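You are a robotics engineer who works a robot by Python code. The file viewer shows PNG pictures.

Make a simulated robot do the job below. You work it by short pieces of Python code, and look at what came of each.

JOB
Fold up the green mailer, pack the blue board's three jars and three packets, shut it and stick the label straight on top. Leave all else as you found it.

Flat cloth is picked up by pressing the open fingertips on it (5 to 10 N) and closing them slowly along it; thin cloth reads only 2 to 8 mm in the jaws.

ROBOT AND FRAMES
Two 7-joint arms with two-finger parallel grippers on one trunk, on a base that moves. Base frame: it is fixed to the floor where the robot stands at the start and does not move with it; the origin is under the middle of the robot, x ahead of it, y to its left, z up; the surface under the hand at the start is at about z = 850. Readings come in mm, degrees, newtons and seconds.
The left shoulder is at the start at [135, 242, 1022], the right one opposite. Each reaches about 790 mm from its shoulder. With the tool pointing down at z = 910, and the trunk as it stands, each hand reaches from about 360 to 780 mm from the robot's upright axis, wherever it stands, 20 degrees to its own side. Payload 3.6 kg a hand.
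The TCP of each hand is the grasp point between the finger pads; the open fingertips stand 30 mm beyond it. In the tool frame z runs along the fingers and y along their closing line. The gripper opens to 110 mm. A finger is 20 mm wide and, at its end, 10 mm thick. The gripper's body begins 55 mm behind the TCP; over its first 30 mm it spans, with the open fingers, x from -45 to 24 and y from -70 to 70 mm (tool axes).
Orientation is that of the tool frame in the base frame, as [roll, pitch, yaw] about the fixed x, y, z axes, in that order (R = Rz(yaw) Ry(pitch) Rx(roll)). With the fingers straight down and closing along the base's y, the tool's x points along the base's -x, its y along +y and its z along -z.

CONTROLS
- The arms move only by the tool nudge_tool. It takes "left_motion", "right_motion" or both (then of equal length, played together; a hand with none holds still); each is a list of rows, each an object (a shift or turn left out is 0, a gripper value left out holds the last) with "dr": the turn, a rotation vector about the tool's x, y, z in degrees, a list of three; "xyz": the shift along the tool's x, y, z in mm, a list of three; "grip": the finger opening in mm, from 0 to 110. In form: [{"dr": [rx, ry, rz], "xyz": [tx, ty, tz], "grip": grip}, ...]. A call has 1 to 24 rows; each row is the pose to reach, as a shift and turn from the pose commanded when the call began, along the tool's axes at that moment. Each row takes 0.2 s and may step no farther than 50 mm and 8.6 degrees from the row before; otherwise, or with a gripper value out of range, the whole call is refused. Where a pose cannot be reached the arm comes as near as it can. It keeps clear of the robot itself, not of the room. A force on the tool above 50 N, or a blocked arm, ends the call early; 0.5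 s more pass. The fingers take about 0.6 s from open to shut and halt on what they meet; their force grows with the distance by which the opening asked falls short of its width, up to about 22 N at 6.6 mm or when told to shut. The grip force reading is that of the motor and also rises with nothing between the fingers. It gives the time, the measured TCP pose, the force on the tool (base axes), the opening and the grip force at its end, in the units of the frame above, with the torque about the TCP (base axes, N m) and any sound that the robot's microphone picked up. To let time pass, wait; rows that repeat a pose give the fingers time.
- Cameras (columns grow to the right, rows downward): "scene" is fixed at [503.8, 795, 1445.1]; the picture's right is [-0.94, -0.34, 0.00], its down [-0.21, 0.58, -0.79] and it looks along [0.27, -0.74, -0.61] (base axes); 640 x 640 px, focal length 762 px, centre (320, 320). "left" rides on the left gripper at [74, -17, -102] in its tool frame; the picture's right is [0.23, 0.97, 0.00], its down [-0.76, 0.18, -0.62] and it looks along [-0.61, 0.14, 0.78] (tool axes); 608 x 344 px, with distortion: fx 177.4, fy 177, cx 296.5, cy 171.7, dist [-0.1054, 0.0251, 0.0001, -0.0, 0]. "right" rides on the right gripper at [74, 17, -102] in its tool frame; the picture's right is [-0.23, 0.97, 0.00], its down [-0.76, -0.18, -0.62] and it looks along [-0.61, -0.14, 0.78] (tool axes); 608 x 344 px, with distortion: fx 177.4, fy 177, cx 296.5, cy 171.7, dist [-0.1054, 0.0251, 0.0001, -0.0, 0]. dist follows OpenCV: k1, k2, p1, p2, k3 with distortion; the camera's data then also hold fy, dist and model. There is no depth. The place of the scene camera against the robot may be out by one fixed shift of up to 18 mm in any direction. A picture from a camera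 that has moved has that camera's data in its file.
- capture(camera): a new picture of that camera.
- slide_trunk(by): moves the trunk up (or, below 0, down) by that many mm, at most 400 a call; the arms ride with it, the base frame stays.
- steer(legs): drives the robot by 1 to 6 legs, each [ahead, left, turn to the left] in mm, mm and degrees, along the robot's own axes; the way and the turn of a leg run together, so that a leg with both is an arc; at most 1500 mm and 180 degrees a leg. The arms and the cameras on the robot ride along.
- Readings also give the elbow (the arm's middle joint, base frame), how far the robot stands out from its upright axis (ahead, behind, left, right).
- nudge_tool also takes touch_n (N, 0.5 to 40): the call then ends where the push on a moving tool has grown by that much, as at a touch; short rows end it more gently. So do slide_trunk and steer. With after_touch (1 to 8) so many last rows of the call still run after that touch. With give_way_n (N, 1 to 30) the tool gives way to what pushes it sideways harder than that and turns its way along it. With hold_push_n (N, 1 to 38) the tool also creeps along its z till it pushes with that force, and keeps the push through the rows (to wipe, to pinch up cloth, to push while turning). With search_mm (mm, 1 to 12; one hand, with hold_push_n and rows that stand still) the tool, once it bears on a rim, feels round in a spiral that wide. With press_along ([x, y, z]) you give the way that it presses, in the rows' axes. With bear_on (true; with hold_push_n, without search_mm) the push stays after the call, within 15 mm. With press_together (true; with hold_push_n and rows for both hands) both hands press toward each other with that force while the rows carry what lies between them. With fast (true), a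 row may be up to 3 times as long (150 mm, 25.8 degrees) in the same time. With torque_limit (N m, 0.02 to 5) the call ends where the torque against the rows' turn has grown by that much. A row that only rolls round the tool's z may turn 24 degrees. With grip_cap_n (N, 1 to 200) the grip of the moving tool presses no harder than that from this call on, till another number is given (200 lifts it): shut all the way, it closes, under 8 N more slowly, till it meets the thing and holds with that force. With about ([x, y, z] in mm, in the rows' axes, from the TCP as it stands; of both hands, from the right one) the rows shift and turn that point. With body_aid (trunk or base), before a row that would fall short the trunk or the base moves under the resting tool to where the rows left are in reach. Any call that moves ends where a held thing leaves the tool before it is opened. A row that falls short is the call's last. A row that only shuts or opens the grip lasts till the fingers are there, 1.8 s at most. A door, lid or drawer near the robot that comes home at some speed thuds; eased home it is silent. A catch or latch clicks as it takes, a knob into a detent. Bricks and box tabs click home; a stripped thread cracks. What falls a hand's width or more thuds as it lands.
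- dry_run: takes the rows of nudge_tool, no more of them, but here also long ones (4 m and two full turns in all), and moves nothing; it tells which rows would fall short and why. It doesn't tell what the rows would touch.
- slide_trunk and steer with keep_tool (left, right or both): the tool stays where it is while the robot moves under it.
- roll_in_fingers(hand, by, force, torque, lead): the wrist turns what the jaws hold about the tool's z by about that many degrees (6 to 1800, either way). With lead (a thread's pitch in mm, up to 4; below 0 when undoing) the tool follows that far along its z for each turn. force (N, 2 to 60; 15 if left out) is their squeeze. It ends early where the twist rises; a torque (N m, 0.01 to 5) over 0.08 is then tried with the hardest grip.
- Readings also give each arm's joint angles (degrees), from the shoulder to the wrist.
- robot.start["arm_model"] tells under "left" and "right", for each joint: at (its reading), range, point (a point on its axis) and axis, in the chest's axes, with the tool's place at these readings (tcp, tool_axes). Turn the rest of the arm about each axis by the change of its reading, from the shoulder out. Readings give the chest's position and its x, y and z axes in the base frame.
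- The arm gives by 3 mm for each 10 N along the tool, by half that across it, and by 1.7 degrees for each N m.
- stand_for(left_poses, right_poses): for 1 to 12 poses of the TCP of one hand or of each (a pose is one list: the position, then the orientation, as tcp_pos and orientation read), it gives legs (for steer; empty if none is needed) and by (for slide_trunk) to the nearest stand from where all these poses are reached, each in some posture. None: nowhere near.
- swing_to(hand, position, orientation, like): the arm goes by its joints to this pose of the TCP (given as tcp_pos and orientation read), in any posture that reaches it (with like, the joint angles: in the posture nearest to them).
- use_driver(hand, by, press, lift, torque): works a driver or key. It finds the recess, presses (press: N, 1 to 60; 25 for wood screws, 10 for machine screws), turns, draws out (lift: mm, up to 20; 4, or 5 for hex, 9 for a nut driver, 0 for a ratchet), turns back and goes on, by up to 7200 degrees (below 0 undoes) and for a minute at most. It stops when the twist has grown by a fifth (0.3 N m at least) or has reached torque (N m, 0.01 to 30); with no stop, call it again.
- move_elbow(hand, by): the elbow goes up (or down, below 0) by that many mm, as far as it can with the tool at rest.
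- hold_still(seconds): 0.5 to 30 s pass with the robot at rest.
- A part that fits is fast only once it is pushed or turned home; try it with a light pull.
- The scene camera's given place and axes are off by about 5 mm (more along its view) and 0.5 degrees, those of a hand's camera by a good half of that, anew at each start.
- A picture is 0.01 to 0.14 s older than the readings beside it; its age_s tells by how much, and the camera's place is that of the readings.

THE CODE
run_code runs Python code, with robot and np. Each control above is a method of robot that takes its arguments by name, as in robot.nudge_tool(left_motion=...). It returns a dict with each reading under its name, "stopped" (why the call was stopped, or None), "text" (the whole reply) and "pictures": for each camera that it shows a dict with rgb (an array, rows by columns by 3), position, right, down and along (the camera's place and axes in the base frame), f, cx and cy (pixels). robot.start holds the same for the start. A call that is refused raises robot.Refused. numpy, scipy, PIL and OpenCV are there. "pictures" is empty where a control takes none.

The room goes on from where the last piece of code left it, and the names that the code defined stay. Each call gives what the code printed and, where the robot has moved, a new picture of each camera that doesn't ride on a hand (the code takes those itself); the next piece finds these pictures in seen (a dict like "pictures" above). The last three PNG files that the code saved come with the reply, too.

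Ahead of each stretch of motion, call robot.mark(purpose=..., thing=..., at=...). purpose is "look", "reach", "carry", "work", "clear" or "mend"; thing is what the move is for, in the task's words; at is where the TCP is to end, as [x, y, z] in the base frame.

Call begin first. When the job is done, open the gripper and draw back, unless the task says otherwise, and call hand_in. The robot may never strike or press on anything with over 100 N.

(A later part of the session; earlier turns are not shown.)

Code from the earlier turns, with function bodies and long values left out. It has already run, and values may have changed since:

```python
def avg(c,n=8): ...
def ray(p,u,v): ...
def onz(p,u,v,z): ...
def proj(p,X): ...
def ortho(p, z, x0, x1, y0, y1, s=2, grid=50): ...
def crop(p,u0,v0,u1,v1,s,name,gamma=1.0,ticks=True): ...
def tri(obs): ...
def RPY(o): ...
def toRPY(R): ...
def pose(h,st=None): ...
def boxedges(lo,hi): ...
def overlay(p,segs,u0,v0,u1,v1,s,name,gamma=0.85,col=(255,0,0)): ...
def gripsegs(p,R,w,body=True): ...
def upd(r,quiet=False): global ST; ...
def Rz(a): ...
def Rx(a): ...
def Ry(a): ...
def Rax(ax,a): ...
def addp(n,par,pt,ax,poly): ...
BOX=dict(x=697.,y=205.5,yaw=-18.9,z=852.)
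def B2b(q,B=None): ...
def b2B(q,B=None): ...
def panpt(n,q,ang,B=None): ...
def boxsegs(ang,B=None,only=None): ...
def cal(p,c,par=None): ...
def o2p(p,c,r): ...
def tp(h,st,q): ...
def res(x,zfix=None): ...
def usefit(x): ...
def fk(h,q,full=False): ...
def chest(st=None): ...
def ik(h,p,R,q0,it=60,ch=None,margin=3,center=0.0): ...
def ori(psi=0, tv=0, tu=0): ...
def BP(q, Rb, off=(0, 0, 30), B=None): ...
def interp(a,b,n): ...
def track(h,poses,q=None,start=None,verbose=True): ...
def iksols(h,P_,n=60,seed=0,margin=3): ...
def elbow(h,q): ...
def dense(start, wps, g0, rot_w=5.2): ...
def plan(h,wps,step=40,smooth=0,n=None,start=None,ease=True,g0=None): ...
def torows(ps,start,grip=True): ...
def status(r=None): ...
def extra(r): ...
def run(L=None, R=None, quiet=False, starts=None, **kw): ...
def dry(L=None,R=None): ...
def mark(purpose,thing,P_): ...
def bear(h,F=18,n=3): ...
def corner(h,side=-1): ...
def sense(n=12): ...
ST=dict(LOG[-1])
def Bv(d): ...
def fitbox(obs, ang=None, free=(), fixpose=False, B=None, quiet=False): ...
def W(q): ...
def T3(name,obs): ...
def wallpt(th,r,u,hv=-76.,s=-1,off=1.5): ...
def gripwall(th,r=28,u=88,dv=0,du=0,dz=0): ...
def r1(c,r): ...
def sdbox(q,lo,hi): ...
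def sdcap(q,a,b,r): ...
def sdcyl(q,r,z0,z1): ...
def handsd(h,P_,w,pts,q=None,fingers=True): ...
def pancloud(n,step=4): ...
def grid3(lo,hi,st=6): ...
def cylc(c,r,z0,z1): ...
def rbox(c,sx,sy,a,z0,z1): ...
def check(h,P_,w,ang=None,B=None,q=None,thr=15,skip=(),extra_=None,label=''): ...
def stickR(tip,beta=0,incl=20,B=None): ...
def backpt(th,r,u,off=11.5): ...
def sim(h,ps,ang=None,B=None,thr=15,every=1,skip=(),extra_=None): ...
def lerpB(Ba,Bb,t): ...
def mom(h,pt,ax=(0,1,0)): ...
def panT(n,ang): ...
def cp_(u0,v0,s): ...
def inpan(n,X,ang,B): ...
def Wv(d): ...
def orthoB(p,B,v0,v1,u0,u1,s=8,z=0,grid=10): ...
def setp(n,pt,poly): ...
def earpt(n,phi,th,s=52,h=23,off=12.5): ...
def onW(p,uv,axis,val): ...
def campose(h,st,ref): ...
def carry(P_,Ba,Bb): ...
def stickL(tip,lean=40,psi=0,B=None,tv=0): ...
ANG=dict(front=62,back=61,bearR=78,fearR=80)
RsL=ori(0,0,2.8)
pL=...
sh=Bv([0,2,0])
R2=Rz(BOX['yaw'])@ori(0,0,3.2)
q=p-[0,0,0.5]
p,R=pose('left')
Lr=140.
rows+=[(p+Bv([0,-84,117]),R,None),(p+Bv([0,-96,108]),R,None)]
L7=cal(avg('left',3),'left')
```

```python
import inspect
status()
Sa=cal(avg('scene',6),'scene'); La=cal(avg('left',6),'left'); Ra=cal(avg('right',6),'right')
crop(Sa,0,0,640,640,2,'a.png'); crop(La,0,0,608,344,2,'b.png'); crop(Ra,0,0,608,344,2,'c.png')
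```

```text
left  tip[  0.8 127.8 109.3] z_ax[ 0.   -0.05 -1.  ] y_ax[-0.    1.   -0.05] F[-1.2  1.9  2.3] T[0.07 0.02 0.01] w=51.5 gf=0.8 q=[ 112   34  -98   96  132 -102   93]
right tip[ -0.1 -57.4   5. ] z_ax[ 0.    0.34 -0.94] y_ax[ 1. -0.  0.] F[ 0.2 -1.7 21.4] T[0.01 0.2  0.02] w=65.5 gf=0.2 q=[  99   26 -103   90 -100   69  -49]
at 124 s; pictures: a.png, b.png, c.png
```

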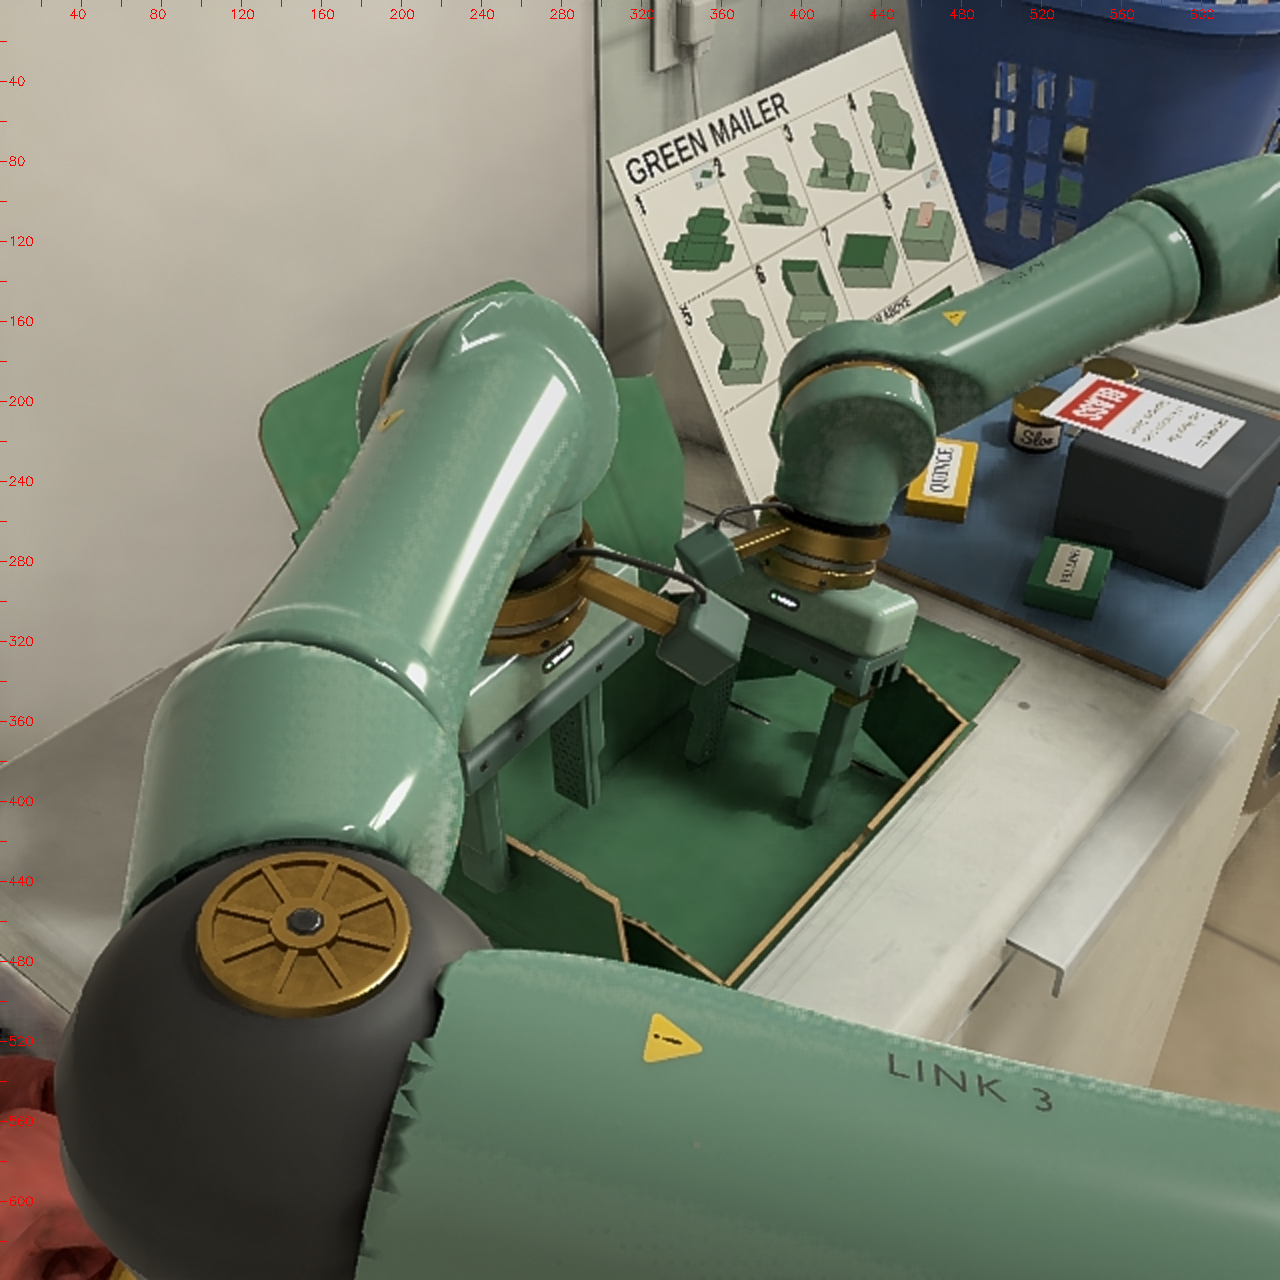

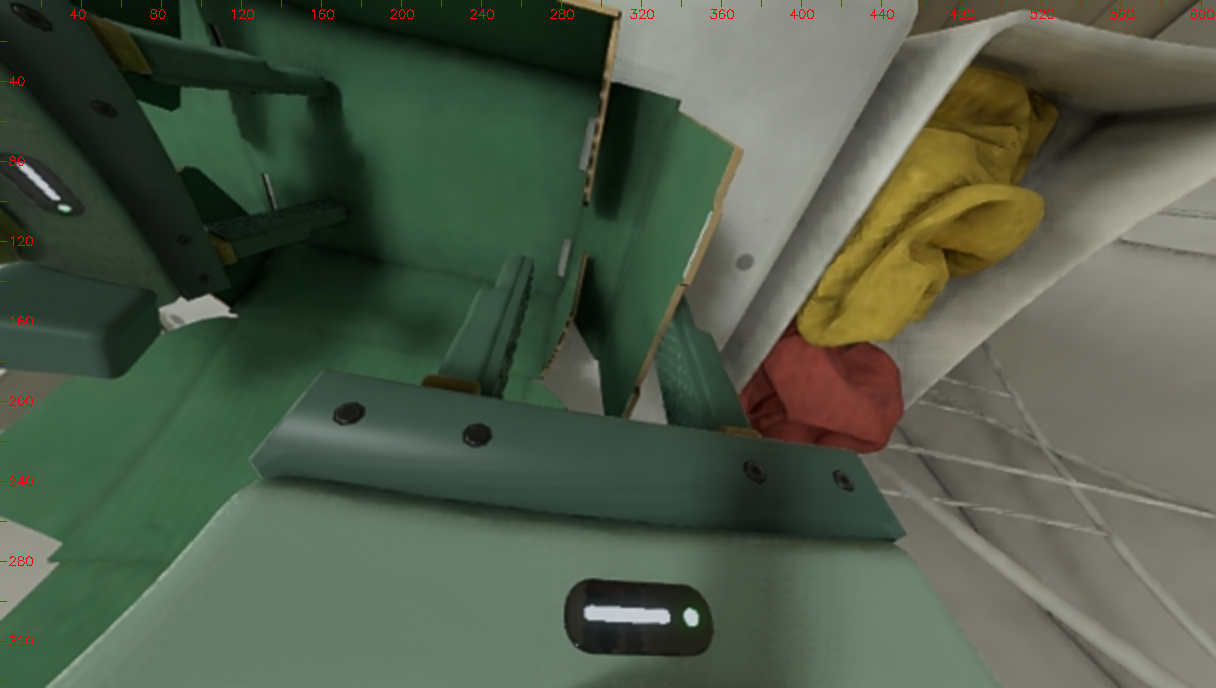

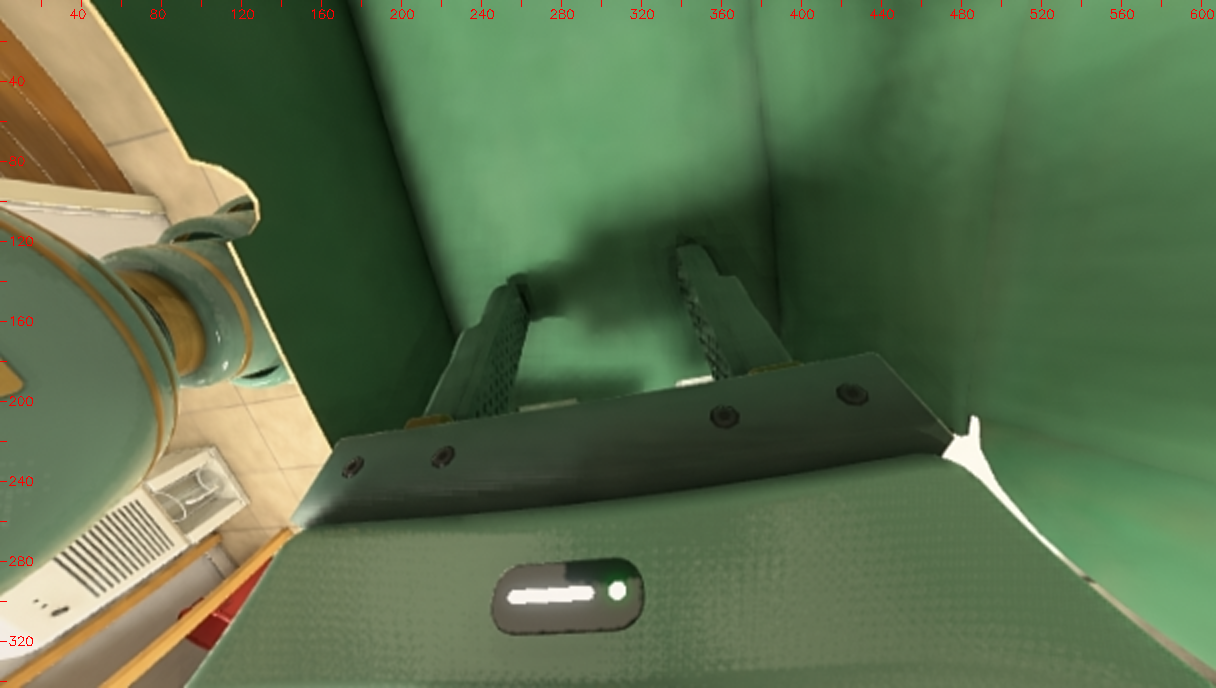

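```python
a=dict(ANG); a.update(outL=65,stripL=5,inL=5,bearL=77)
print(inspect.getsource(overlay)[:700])
overlay(La,boxsegs(a,only=['outL','stripL','inL','fearL','bearL','front','base']),250,0,420,220,6,'a.png',0.7)
crop(La,250,0,420,220,6,'b.png',0.7)
overlay(Sa,boxsegs(a,only=['outL','stripL','inL','fearL','bearL','front','base','fearR','outR','inR']),200,300,520,520,4,'c.png',0.7)
```

```text
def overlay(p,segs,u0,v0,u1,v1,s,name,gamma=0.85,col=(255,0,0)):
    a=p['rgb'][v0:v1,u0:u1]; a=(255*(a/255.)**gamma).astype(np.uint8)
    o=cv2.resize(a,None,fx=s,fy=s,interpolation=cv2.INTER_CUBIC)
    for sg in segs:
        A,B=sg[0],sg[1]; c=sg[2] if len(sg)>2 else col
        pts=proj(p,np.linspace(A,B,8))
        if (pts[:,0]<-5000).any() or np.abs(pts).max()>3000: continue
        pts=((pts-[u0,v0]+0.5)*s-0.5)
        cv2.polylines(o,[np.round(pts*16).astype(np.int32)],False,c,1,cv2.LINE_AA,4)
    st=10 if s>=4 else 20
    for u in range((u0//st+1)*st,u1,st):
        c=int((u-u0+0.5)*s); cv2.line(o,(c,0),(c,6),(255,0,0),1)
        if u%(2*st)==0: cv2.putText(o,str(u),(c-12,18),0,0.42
at 124 s; pictures: a.png, b.png, c.png
```

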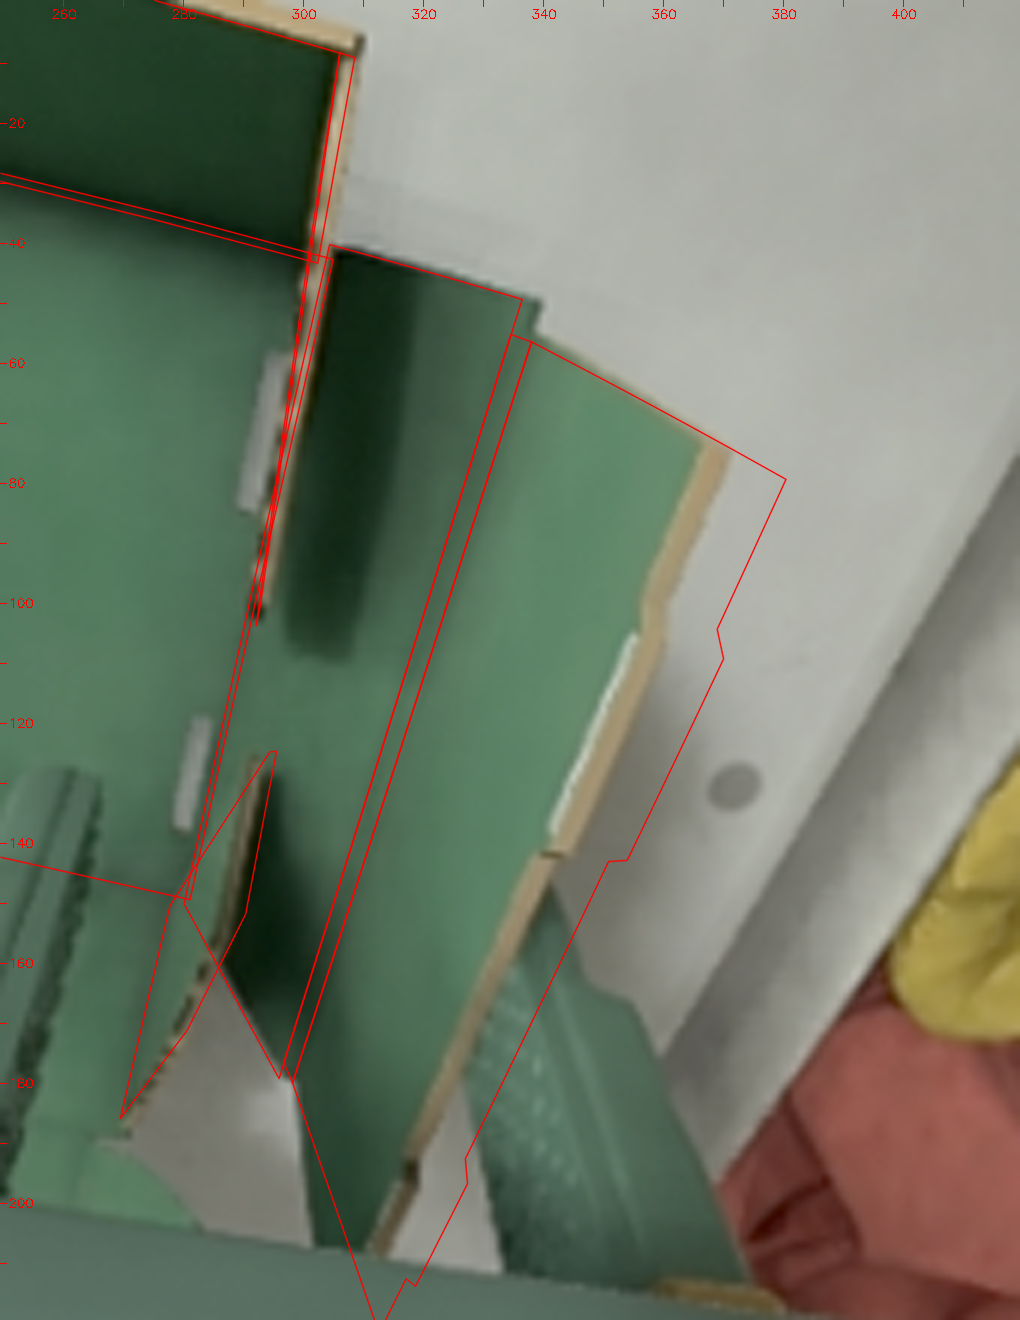

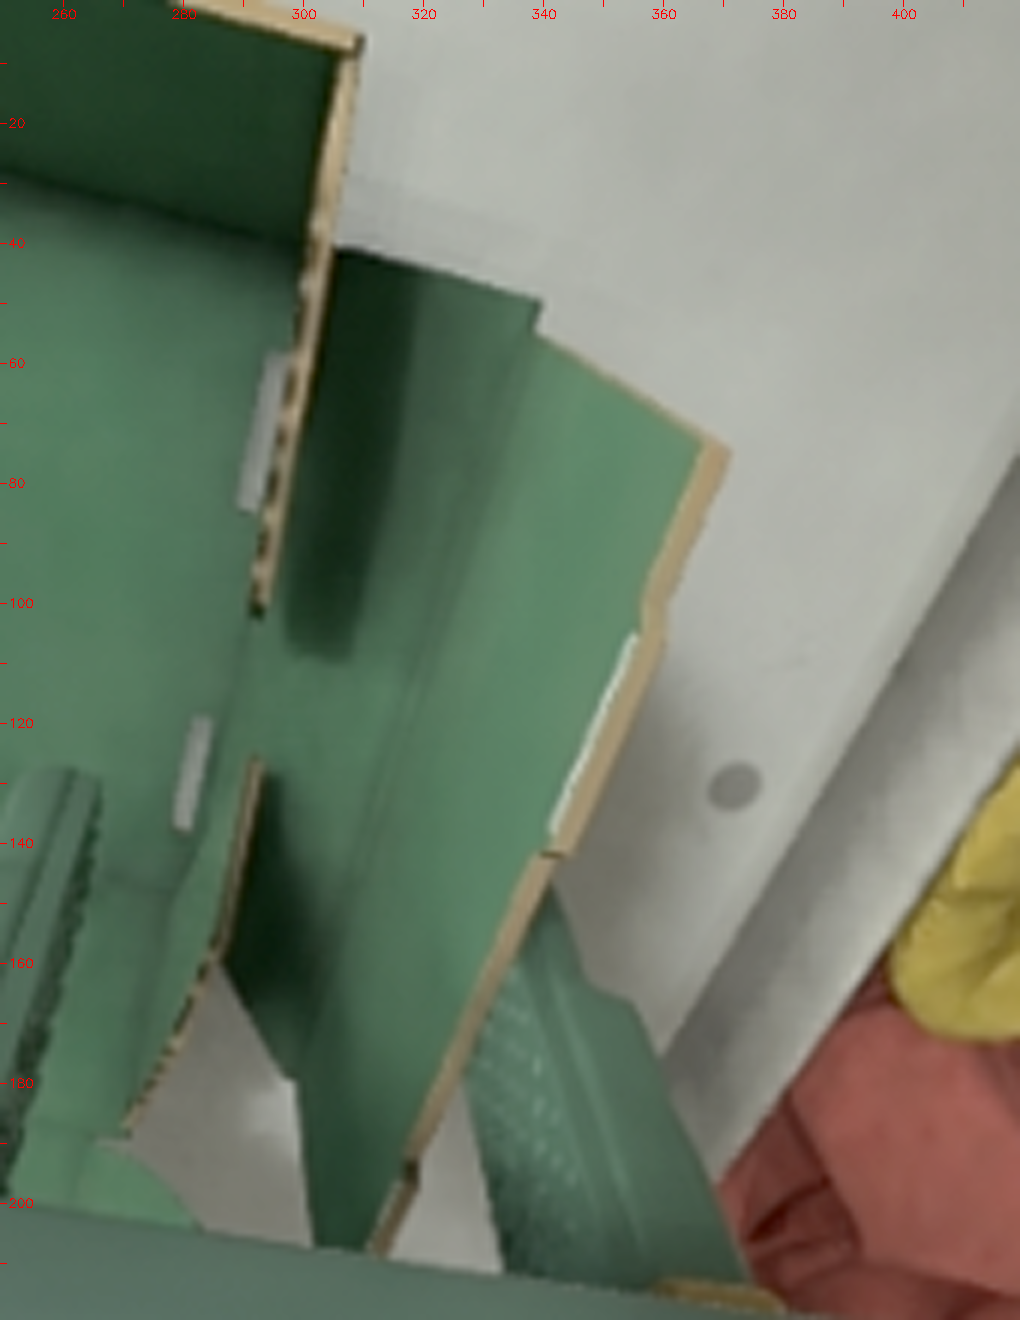

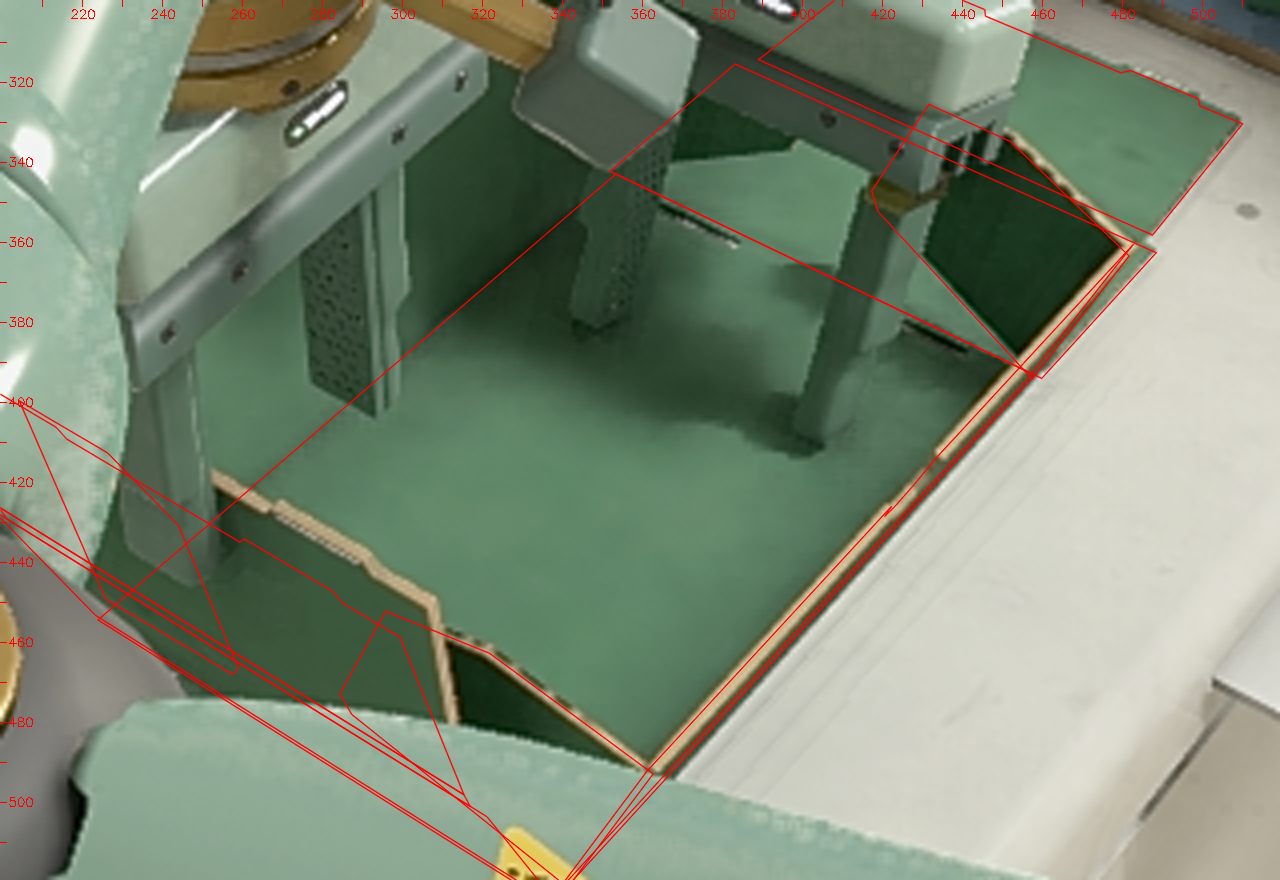

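```python
c1=cp_(250,0,6); c2=cp_(200,300,4)
obs=[(La,'inL',(-68,257,0),c1(706,440)),(La,'inL',(-68,257,-3),c1(731,450)),(La,'inL',(-26,259,-1.5),c1(553,853)),(La,'inL',(26,259,-1.5),c1(410,1170)),
     (La,'outL',(-75.7,186,-1.5),c1(541,301)),(La,'stripL',(-71,191.3,-1.5),c1(536,333)),(La,'outL',(75.7,186,-1.5),c1(293,1081)),
     (Sa,'inL',(-68,257,-1.5),c2(434,600))]
B_,a_=fitbox(obs,a,free=['outL','stripL','inL'],fixpose=True)
for o,s in((62,8),(63,8),(62,10),(63,10),(64,9)):
    a2=dict(a,outL=o,stripL=s,inL=s); print(o,s,np.round([proj(p,panpt(n,q,a2))-uv for p,n,q,uv in obs],1).tolist())
print(b2B(panpt('inL',(0,191.3,-1.4),a_)),b2B(panpt('inL',(0,257,-1.4),a_)))
```

```text
{'x': 667.4, 'y': 239.3, 'yaw': -17.9, 'z': 852.6} {'outL': 64.4, 'stripL': 19.6, 'inL': -1.2} res [-1.4  1.9 -0.9  1.7 -0.1 -0.2  0.2 -0.1 -0.3  0.6 -0.2  1.6 -0.5  0.1 -2.1  2.1]
62 8 [[12.6, 6.2], [12.6, 5.8], [12.4, 1.3], [10.8, -0.1], [2.4, 1.4], [4.0, 2.9], [1.5, -0.1], [-9.5, 11.3]]
63 8 [[9.4, 5.3], [9.6, 4.9], [9.5, 1.1], [8.4, 0.1], [1.3, 1.1], [2.9, 2.5], [0.7, -0.0], [-7.7, 8.9]]
62 10 [[5.5, 4.0], [5.9, 3.7], [6.1, 0.3], [5.6, -0.4], [2.4, 1.4], [3.8, 2.8], [1.5, -0.1], [-5.8, 7.1]]
63 10 [[2.2, 3.0], [2.6, 2.8], [3.1, -0.0], [3.0, -0.3], [1.3, 1.1], [2.6, 2.5], [0.7, -0.0], [-4.1, 4.8]]
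64 9 [[2.5, 3.1], [2.9, 2.9], [3.3, 0.3], [3.1, 0.0], [0.2, 0.7], [1.5, 2.1], [-0.1, 0.1], [-4.1, 4.5]]
[  0.   146.19  67.4 ] [  0.   154.45 132.58]
at 124 s; pictures: none, as the robot has not moved
```

```python
def handcloud(h,P_=None,w=None,q=None):
    P_=P_ or pose(h); w=ST[h+'_width'] if w is None else w; s=1 if h=='right' else -1
    def bx(lo,hi,st=8):
        g=np.stack(np.meshgrid(*[np.linspace(a,b,max(2,int((b-a)/st)+2)) for a,b in zip(lo,hi)],indexing='ij'),-1).reshape(-1,3)
        return g[((g==lo)|(g==hi)).any(1)]
    def sph(c,r,n=150):
        i=np.arange(n)+.5; ph=np.arccos(1-2*i/n); th=np.pi*(1+5**.5)*i
        return np.array(c)+r*np.c_[np.cos(th)*np.sin(ph),np.sin(th)*np.sin(ph),np.cos(ph)]
    P=[bx([-24,-68,-113],[24,68,-57]),bx([-45,-30,-116],[-20,30,-72]),sph([82,17*s-6,-110],23),sph([82,17*s+6,-110],23),sph([55,12*s,-131],11,40)]
    for sg in(1,-1):
        P+=[bx([-10,w/2,5],[10,w/2+9.5,30],5)*[1,sg,1],bx([-11,w/2,-57],[11,w/2+15,5],6)*[1,sg,1]]
    th=np.linspace(0,2*np.pi,24,endpoint=False)
    P+=[np.c_[40*np.cos(th),40*np.sin(th),np.full(24,z)] for z in range(-190,-111,13)]
    pts=np.concatenate(P)@P_[1].T+P_[0]
    if q is None: q=np.array(ST[h+'_joint angles']); q,_=ik(h,P_[0],P_[1],q,center=0.1)
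    cp,cR=chest(); J=cp+fk(h,q,True)[2]@cR.T
    return np.concatenate([pts]+[sph(J[5]+(J[3]-J[5])*t,52 if t<0.15 else 48) for t in np.linspace(0,1,8)])
def sidept(al,ab,s,side=1,off=0,v=0):
    # point on the inner wall: s from its crease, off toward its outer (print) face; al outer wall angle, ab absolute angle of the inner wall
    m=np.radians((al+ab)/2); a_=np.radians(al); b_=np.radians(ab)
    u=115.7+69*np.cos(a_)+6.6*np.cos(m)+s*np.cos(b_)+off*np.sin(b_); z=-1.4+69*np.sin(a_)+6.6*np.sin(m)+s*np.sin(b_)-off*np.cos(b_)
    return np.array([v,side*u,z])
def sang(al,ab,side='L',base=None):
    a=dict(base or ANG); a['out'+side]=al; a['strip'+side]=(ab-al)/2; a['in'+side]=(ab-al)/2; return a
ANG.update(bearL=79); ANG=sang(64.4,83)
FK=lambda al,ab,s,g,off=0:(*BP(sidept(al,ab,s,1,off),ori(0,0,90-ab)),g)
w1=[FK(64.4,84,25,22,-9.3),FK(64.4,85,9,4.5,-0.7)]
w2=[FK(al,ab,9,4.5) for al,ab in((60,93),(54,102),(47,110),(40,116))]
rows1=plan('left',w1,step=14); rows2=plan('left',w2,step=26,start=w1[-1][:2],g0=4.5,smooth=4)
print(len(rows1),len(rows2))
RC={'R':handcloud('right')}
sim('left',rows1+rows2,ANG,thr=22,skip=('inL','stripL','outL'),extra_=RC)
r=dry(L=rows1+rows2)
```

```text
4 8
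l0 e=0 
l1 e=0 
l2 e=0 
l3 e=0 
l4 e=0 
l5 e=0 
l6 e=0 
l7 e=0 
l8 e=0 
l9 e=0 
l10 e=0 
l11 e=0 
DRY: every row is in reach
at 124 s; pictures: scene
```

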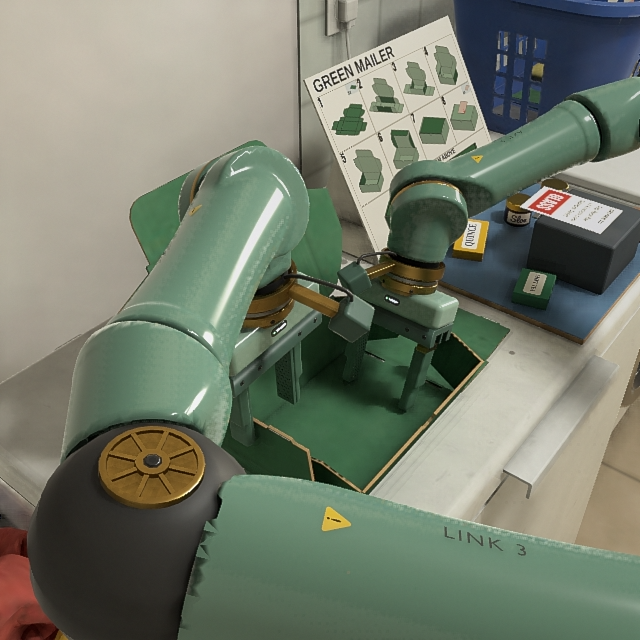

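```python
mark('reach','green mailer, left inner wall',rows1[-1])
r=run(L=rows1,grip_cap_n=200)
F=np.linalg.norm(ST['left_contact_force'])
if not r['stopped'] and F<14:
    mark('work','green mailer, left inner wall',rows2[-1])
    r=run(L=rows2)
    print('M2',mom('left',sidept(40,116,-3),(1,0,0)),'M1',mom('left',np.array([0,115.7,-1.4]),(1,0,0)))
La=cal(avg('left',4),'left'); Sa=cal(avg('scene',4),'scene')
a=sang(40,116)
overlay(La,boxsegs(a,only=['outL','stripL','inL','fearL','bearL','front','base']),120,0,460,260,3,'a.png',0.7)
overlay(Sa,boxsegs(a,only=['outL','stripL','inL','fearL','front','fearR']),140,280,520,540,3,'c.png',0.7)
```

```text
t 125.5
left  tip[ -0.3 145.5  76.8] z_ax[-0.   -0.09 -1.  ] y_ax[ 0.01  1.   -0.09] F[ 0.9  0.5 -0.1] T[-0.04 -0.    0.02] w=4.3 gf=0.9 q=[106  39 -97  98 127 -97  88]
right tip[ -0.1 -57.5   4.9] z_ax[ 0.    0.34 -0.94] y_ax[ 1. -0.  0.] F[-0.9 -1.  22.5] T[-0.02  0.25  0.03] w=65.5 gf=0.0 q=[  99   26 -103   90 -100   69  -49]
t 128.0
left  tip[ -1.4 166.5  54.6] z_ax[-0.    0.43 -0.9 ] y_ax[-0.    0.9   0.43] F[ 0.8 -0.1  1.5] T[-0.07 -0.01 -0.01] w=4.3 gf=1.1 q=[ 113   21 -115   91  130 -115  106]
right tip[ -0.1 -57.4   4.9] z_ax[ 0.    0.34 -0.94] y_ax[ 1. -0. -0.] F[-2.5 -1.6 22.3] T[-0.05  0.16  0.04] w=65.5 gf=0.0 q=[  99   26 -103   90 -100   69  -49]
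M2 -0.0938492848544308 M1 -0.007117232645666563
at 128 s; pictures: scene, a.png, c.png
```

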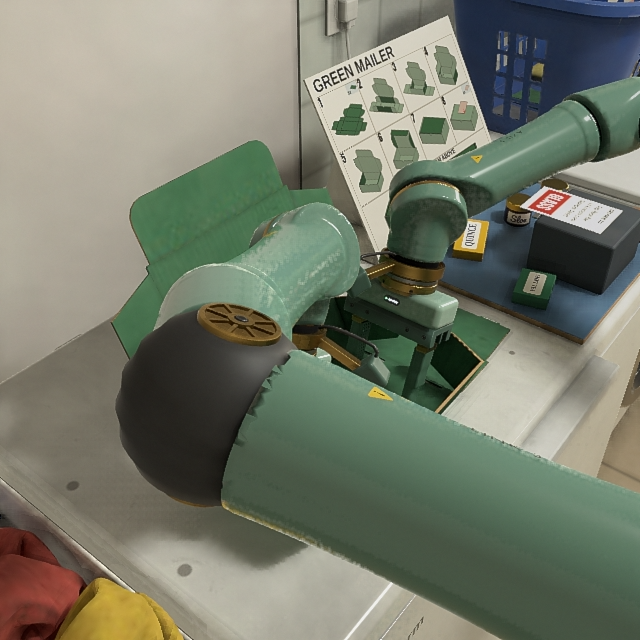

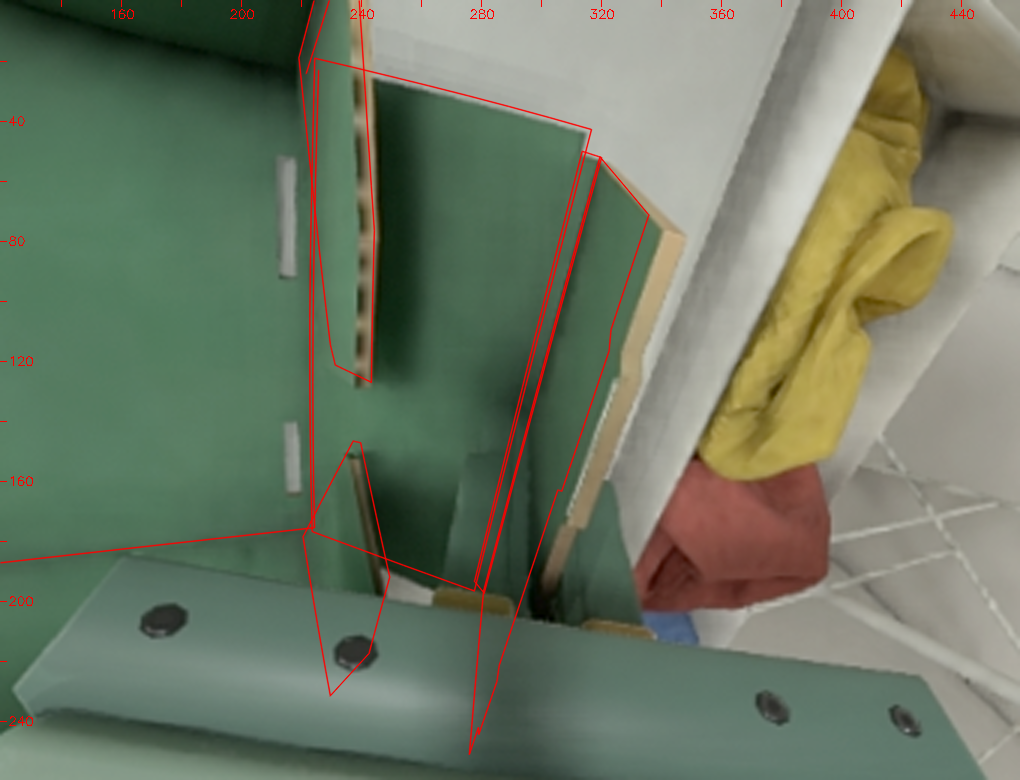

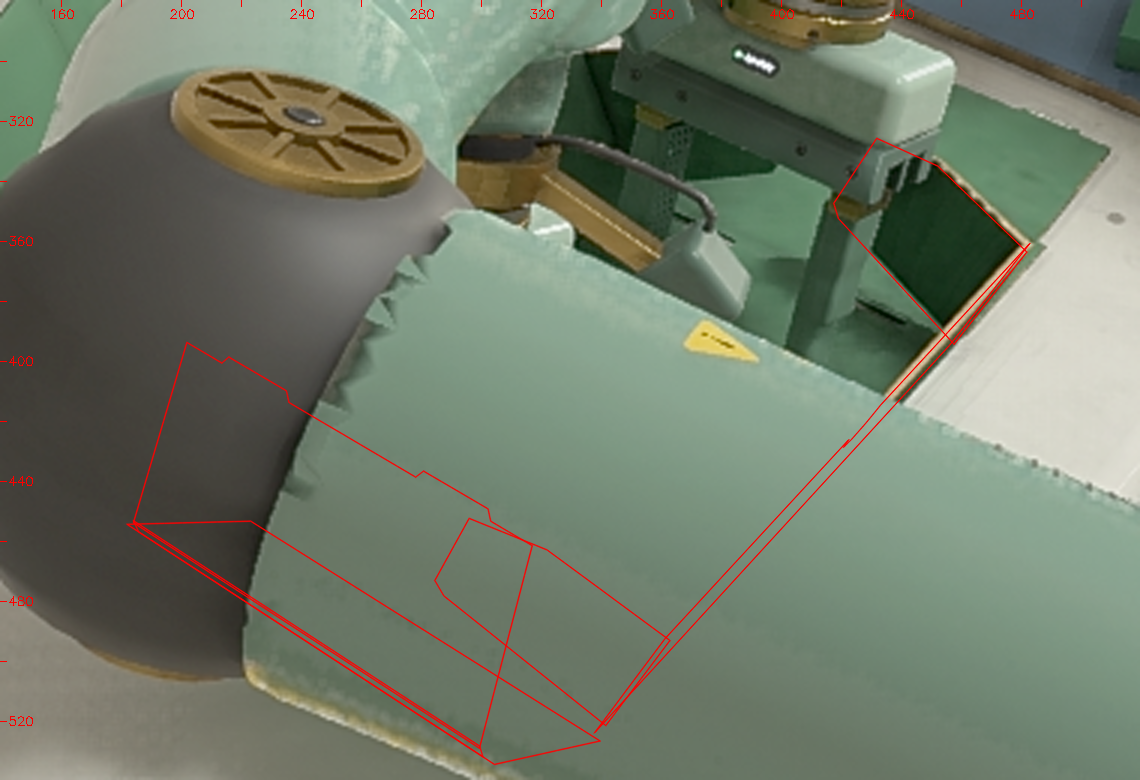

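```python
ANG=sang(40,78)
def FP(pt,tu,w,side=1,which='back',psi=0):
    # pose with the inner finger's tip corner (back or pad side) at box point pt
    y=-side*(w/2+(9.5 if which=='back' else 0))
    return BP(pt,ori(psi,0,side*tu),off=(0,y,30))
wl=[(*BP([0,170,62],ori(0,0,-12)),20),(*BP([0,178,88],ori(0,0,2)),40),(*BP([0,190,120],ori(0,0,10)),56),(*FP([0,172,134],15,62),62),(*FP([0,203,128],15,62),62)]
wr=[(*BP([0,-66,45],ori(-90,0,-16)),65.5),(*BP([0,-90,98],ori(-90,0,-7)),62),(*BP([0,-122,108],ori(-90,0,0)),59)]
rl=plan('left',wl,n=12,smooth=8); rr=plan('right',wr,n=12,smooth=10)
for w in rl: print(b2B(w[0]+30*w[1][:,2]).round(0),round(w[2]),end='; ')
print()
angs=[sang(40,max(78,116-9*i)) for i in range(1,13)]
sim('left',rl,angs,thr=12); sim('right',rr,ANG,thr=15,extra_={'L':handcloud('left')})
for i in (3,7,11): check('right',rr[i],60,None,thr=40,extra_={'L':handcloud('left',rl[i],rl[i][2])},label='LR')
r=dry(L=rl,R=rr)
```

```text
[ -1. 167.  56.] 7; [ -1. 168.  58.] 12; [ -0. 169.  61.] 17; [ -0. 171.  65.] 22; [ -0. 173.  73.] 29; [ -0. 176.  81.] 35; [ -0. 179.  91.] 41; [ -0. 185. 107.] 49; [  0. 195. 120.] 57; [ -0. 212. 122.] 61; [ -0. 234. 119.] 62; [ -0. 242. 118.] 62; 
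l0 e=0 inL/fing:-2 stripL/fing:7 outL/fing:11
l1 e=0 inL/fing:-4 stripL/fing:10
l2 e=0 inL/fing:-7
l3 e=0 inL/fing:-7
l4 e=0 inL/fing:-1
l5 e=0 inL/fing:8
l6 e=0 
l7 e=0 
l8 e=0 
l9 e=0 
l10 e=0 
l11 e=0 
r0 e=0 base/fing:9 table/fing:12 fearR/body:15
r1 e=0 
r2 e=0 
r3 e=0 
r4 e=0 
r5 e=0 
r6 e=0 
r7 e=0 
r8 e=0 
r9 e=0 
r10 e=0 
r11 e=0 
LR 
LR 
LR 
DRY: every row is in reach
at 128 s; pictures: scene
```

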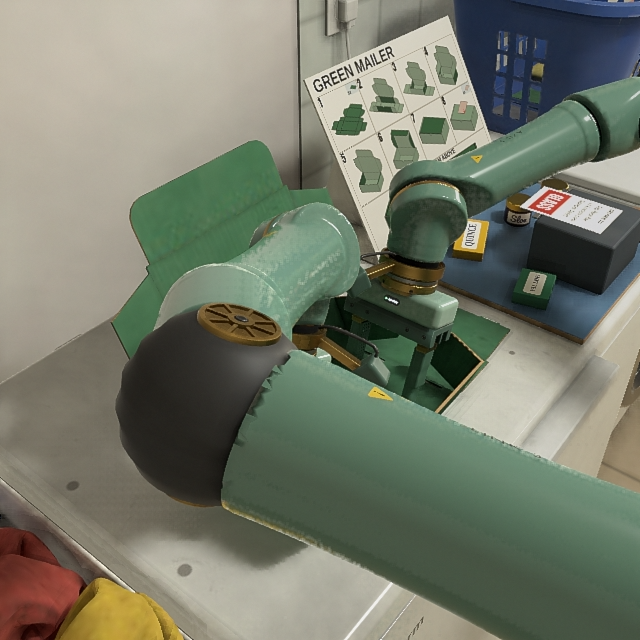

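```python
mark('reach','green mailer, right ears and left inner wall',rr[-1])
r=run(L=rl,R=rr)
La=cal(avg('left',6),'left'); Sa=cal(avg('scene',6),'scene'); Ra=cal(avg('right',6),'right')
overlay(La,boxsegs(ANG,only=['outL','stripL','inL','fearL','bearL','front','base']),60,0,400,260,3,'a.png',0.7)
overlay(Ra,boxsegs(ANG,only=['outR','inR','fearR','bearR','front','back','base']),150,0,450,230,4,'b.png',0.6)
overlay(Sa,boxsegs(ANG,only=['outL','stripL','inL','fearL','front','fearR','bearR','back','inR']),220,260,530,540,4,'c.png',0.7)
```

```text
t 132.1
left  tip[  2.1 240.6 119.1] z_ax[-0.   -0.25 -0.97] y_ax[-0.    0.97 -0.25] F[-0.7  0.9 -1.2] T[0.01 0.01 0.  ] w=61.5 gf=0.0 q=[ 108   56  -93   97  136 -100   72]
right tip[  -1.1 -121.1   95.1] z_ax[ 0. -0. -1.] y_ax[ 1. -0.  0.] F[-0.4  0.2 -0.6] T[ 0.04 -0.01  0.  ] w=59.2 gf=0.1 q=[ 118   23 -110   92 -101   92  -54]
at 132 s; pictures: scene, a.png, b.png, c.png
```

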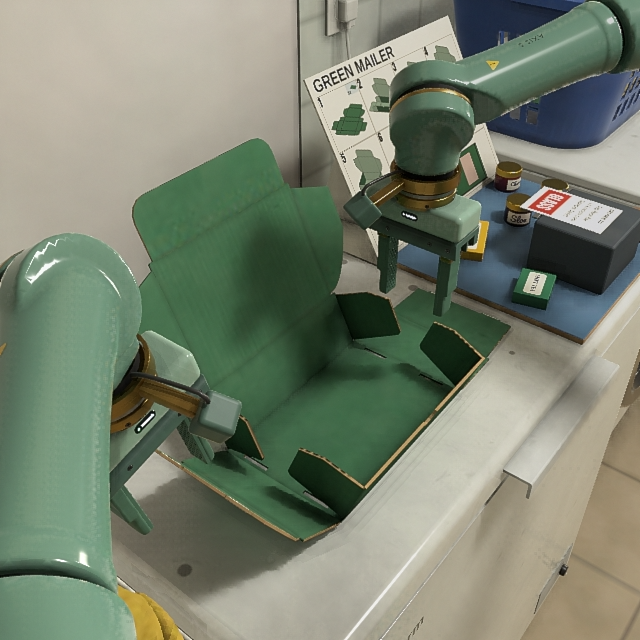

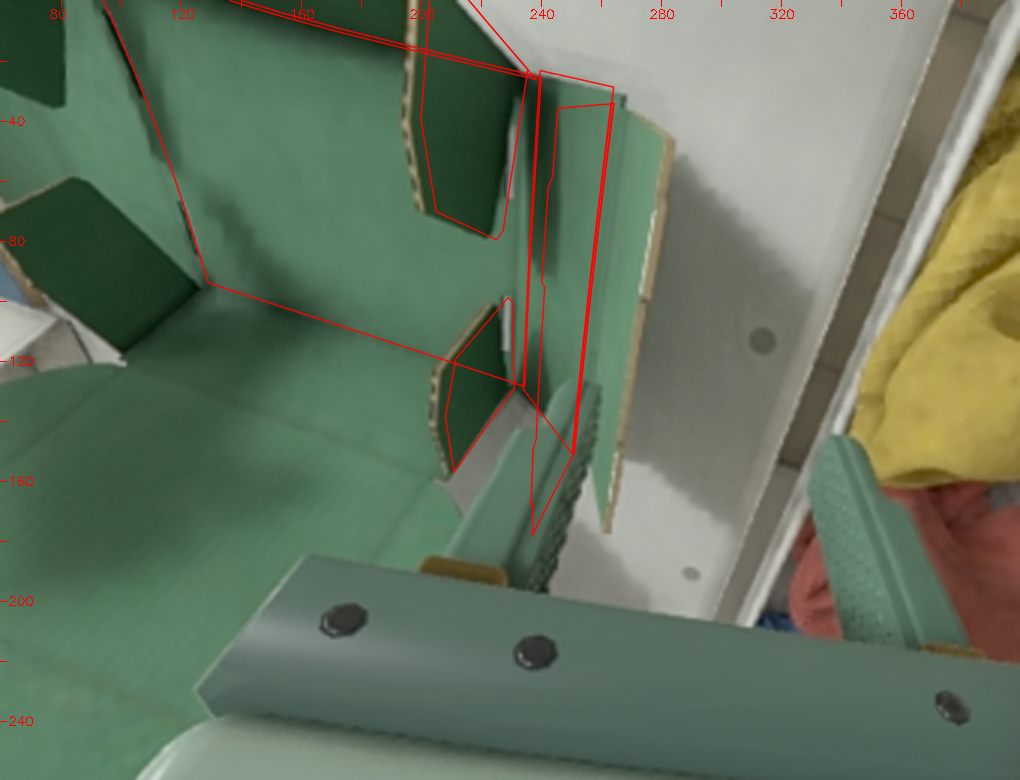

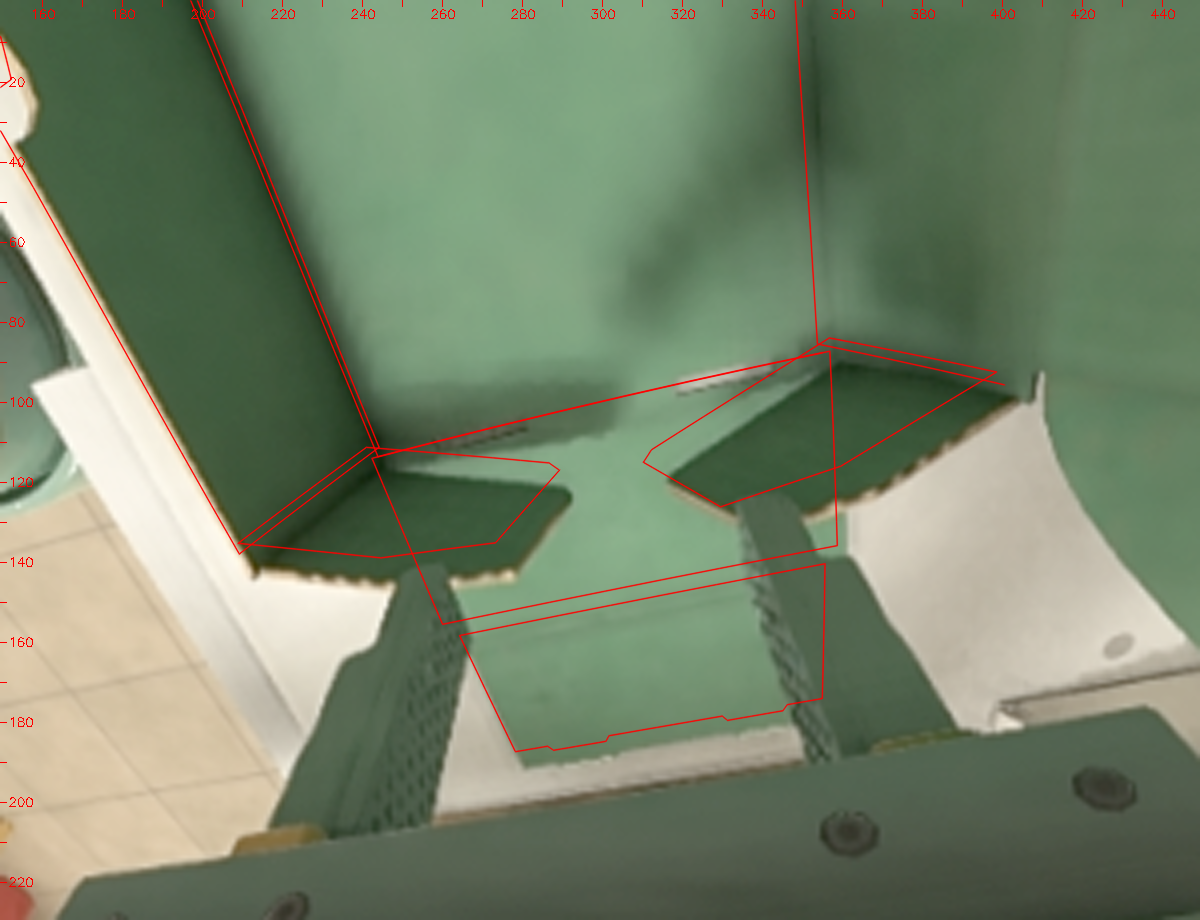

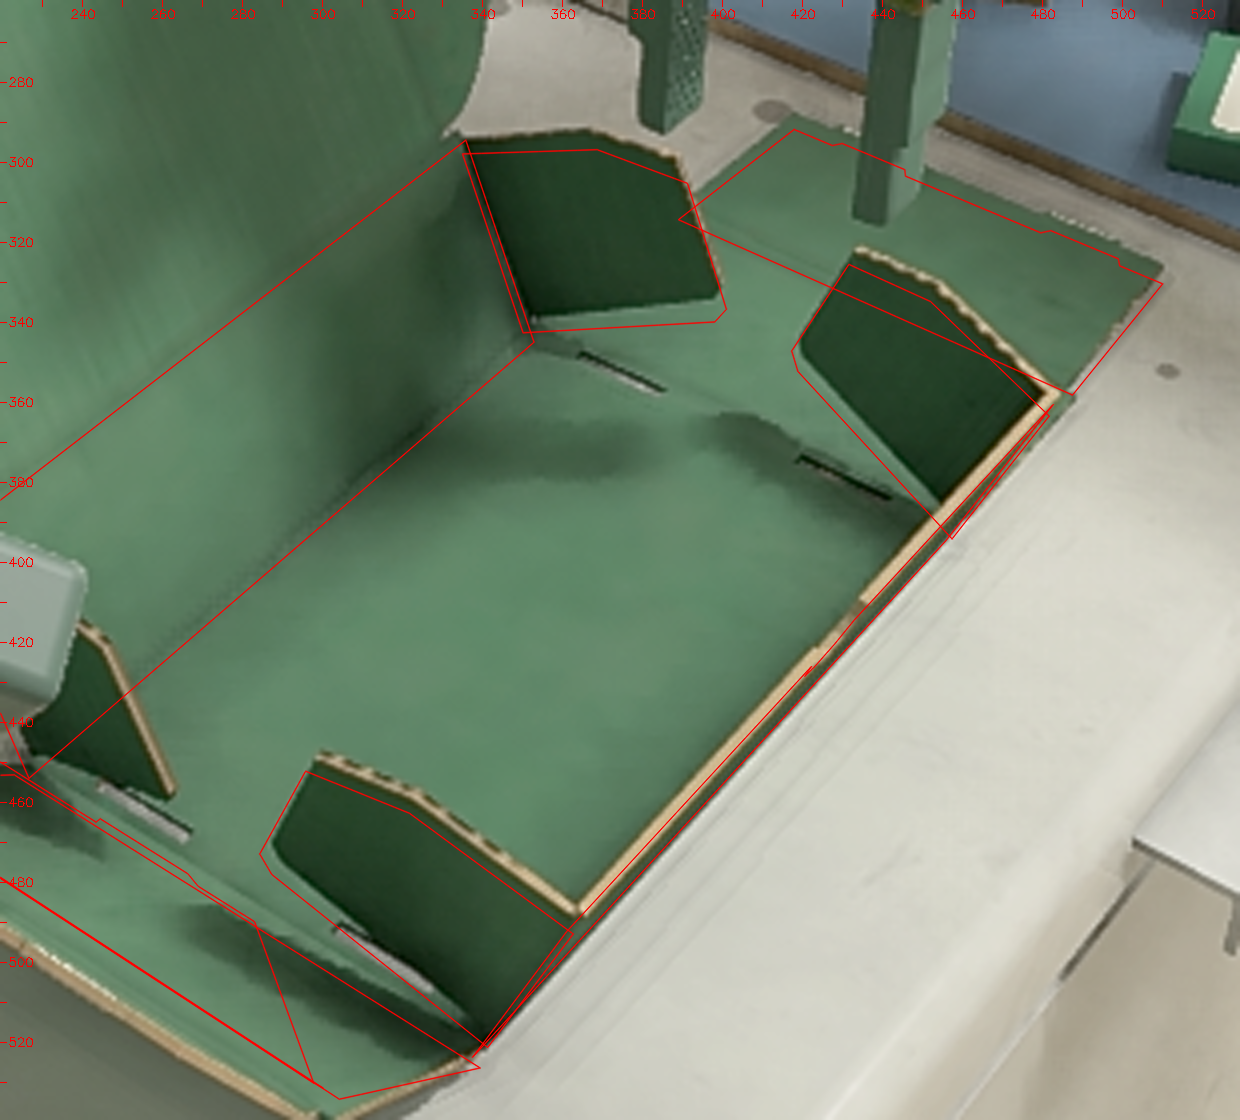

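```python
cl=cp_(60,0,3); cr=cp_(150,0,4); cs=cp_(220,260,4)
obs=[(Sa,'inR',(-68,-257,0),cs(1163,266)),(Sa,'inR',(68,-257,0),cs(792,114)),(Sa,'outR',(-75.7,-185.5,0),cs(1075,397)),
 (Sa,'fearR',(-124,-183,-1.5),cs(857,250)),(Sa,'fearR',(-137.3,-157.5,-1.5),cs(938,284)),(Sa,'front',(-142.2,-112.3,-1.5),cs(1052,394)),(Sa,'front',(-142.2,112.3,-1.5),cs(581,912)),
 (Sa,'fearL',(-124,183,-1.5),cs(318,755)),(Sa,'fearL',(-137.3,157.5,-1.5),cs(417,793)),
 (Sa,'bearR',(124,-183,0),cs(678,159)),(Sa,'bearR',(137.3,-157.5,0),cs(588,128)),(Sa,'bearR',(140,-112.3,0),cs(463,139)),
 (Sa,'base',(39,-109.5,0),cs(621,371)),(Sa,'base',(-39,-109.5,0),cs(845,477)),(Sa,'base',(39,109.5,0),cs(145,811)),
 (Ra,'inR',(-68,-257,0),cr(524,768)),(Ra,'fearR',(-124,-183,-1.5),cr(517,578)),(Ra,'fearR',(-140,-112.3,-1.5),cr(252,571)),(Ra,'bearR',(124,-183,-1.5),cr(735,518)),(Ra,'bearR',(140,-112.3,-1.5),cr(1030,401)),
 (La,'inL',(-68,257,-1.5),cl(670,141)),(La,'inL',(68,257,-1.5),cl(608,532)),(La,'outL',(-75.7,186,-1.5),cl(625,96)),(La,'fearL',(-124,183,-1.5),cl(421,213)),(La,'bearL',(124,183,-1.5),cl(437,368)),(La,'bearL',(140,112.3,-1.5),cl(447,478))]
a=dict(ANG); a.update(stripL=10,inL=10,outL=36)
B_,a_=fitbox(obs,a,free=['front','back','fearR','bearR','fearL','bearL','outL','inL'])
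print(b2B([B_['x'],B_['y'],B_['z']]))
for n,q in(('fearR',(-137.3,-157.5,-1.5)),('fearR',(-124,-183,-1.5)),('bearR',(137.3,-157.5,-1.5)),('bearR',(124,-183,-1.5)),('inL',(0,257,-1.5)),('inL',(0,191.3,-1.5))): print(n,b2B(panpt(n,q,a_,B_),B_).round(1))
```

```text
{'x': 667.7, 'y': 232.0, 'yaw': -17.6, 'z': 852.6} {'front': 69.0, 'back': 64.4, 'fearR': 79.1, 'bearR': 81.4, 'fearL': 85.6, 'bearL': 81.0, 'outL': 31.6, 'inL': 16.6} res [-0.   0.7  0.9  0.7  1.  -0.5  0.4 -1.2  0.3 -0.5  1.8 -0.6  0.9 -0.6 -0.5 -0.9  0.4  0.1 -0.5  1.7 -0.   1.4 -0.8  0.4  0.1  0.7 -0.4  0.6 -0.2 -0.7  0.8
 -1.6 -0.2 -1.3  2.5 -0.7  3.4  0.7 -3.6 -0.6  0.1  0.3 -0.2 -0.1 -0.1  0.1  0.3  0.2  0.1 -0.3  0.4 -0.8]
[ 2.5  -6.81  0.  ]
fearR [ -55.  -121.    74.1]
fearR [ -26.8 -125.8   70.6]
bearR [  60.8 -119.2   75.4]
bearR [  32.3 -123.    74.4]
inL [ -0.  214.1  94.9]
inL [  0.  179.5  39.1]
at 132 s; pictures: none, as the robot has not moved
```

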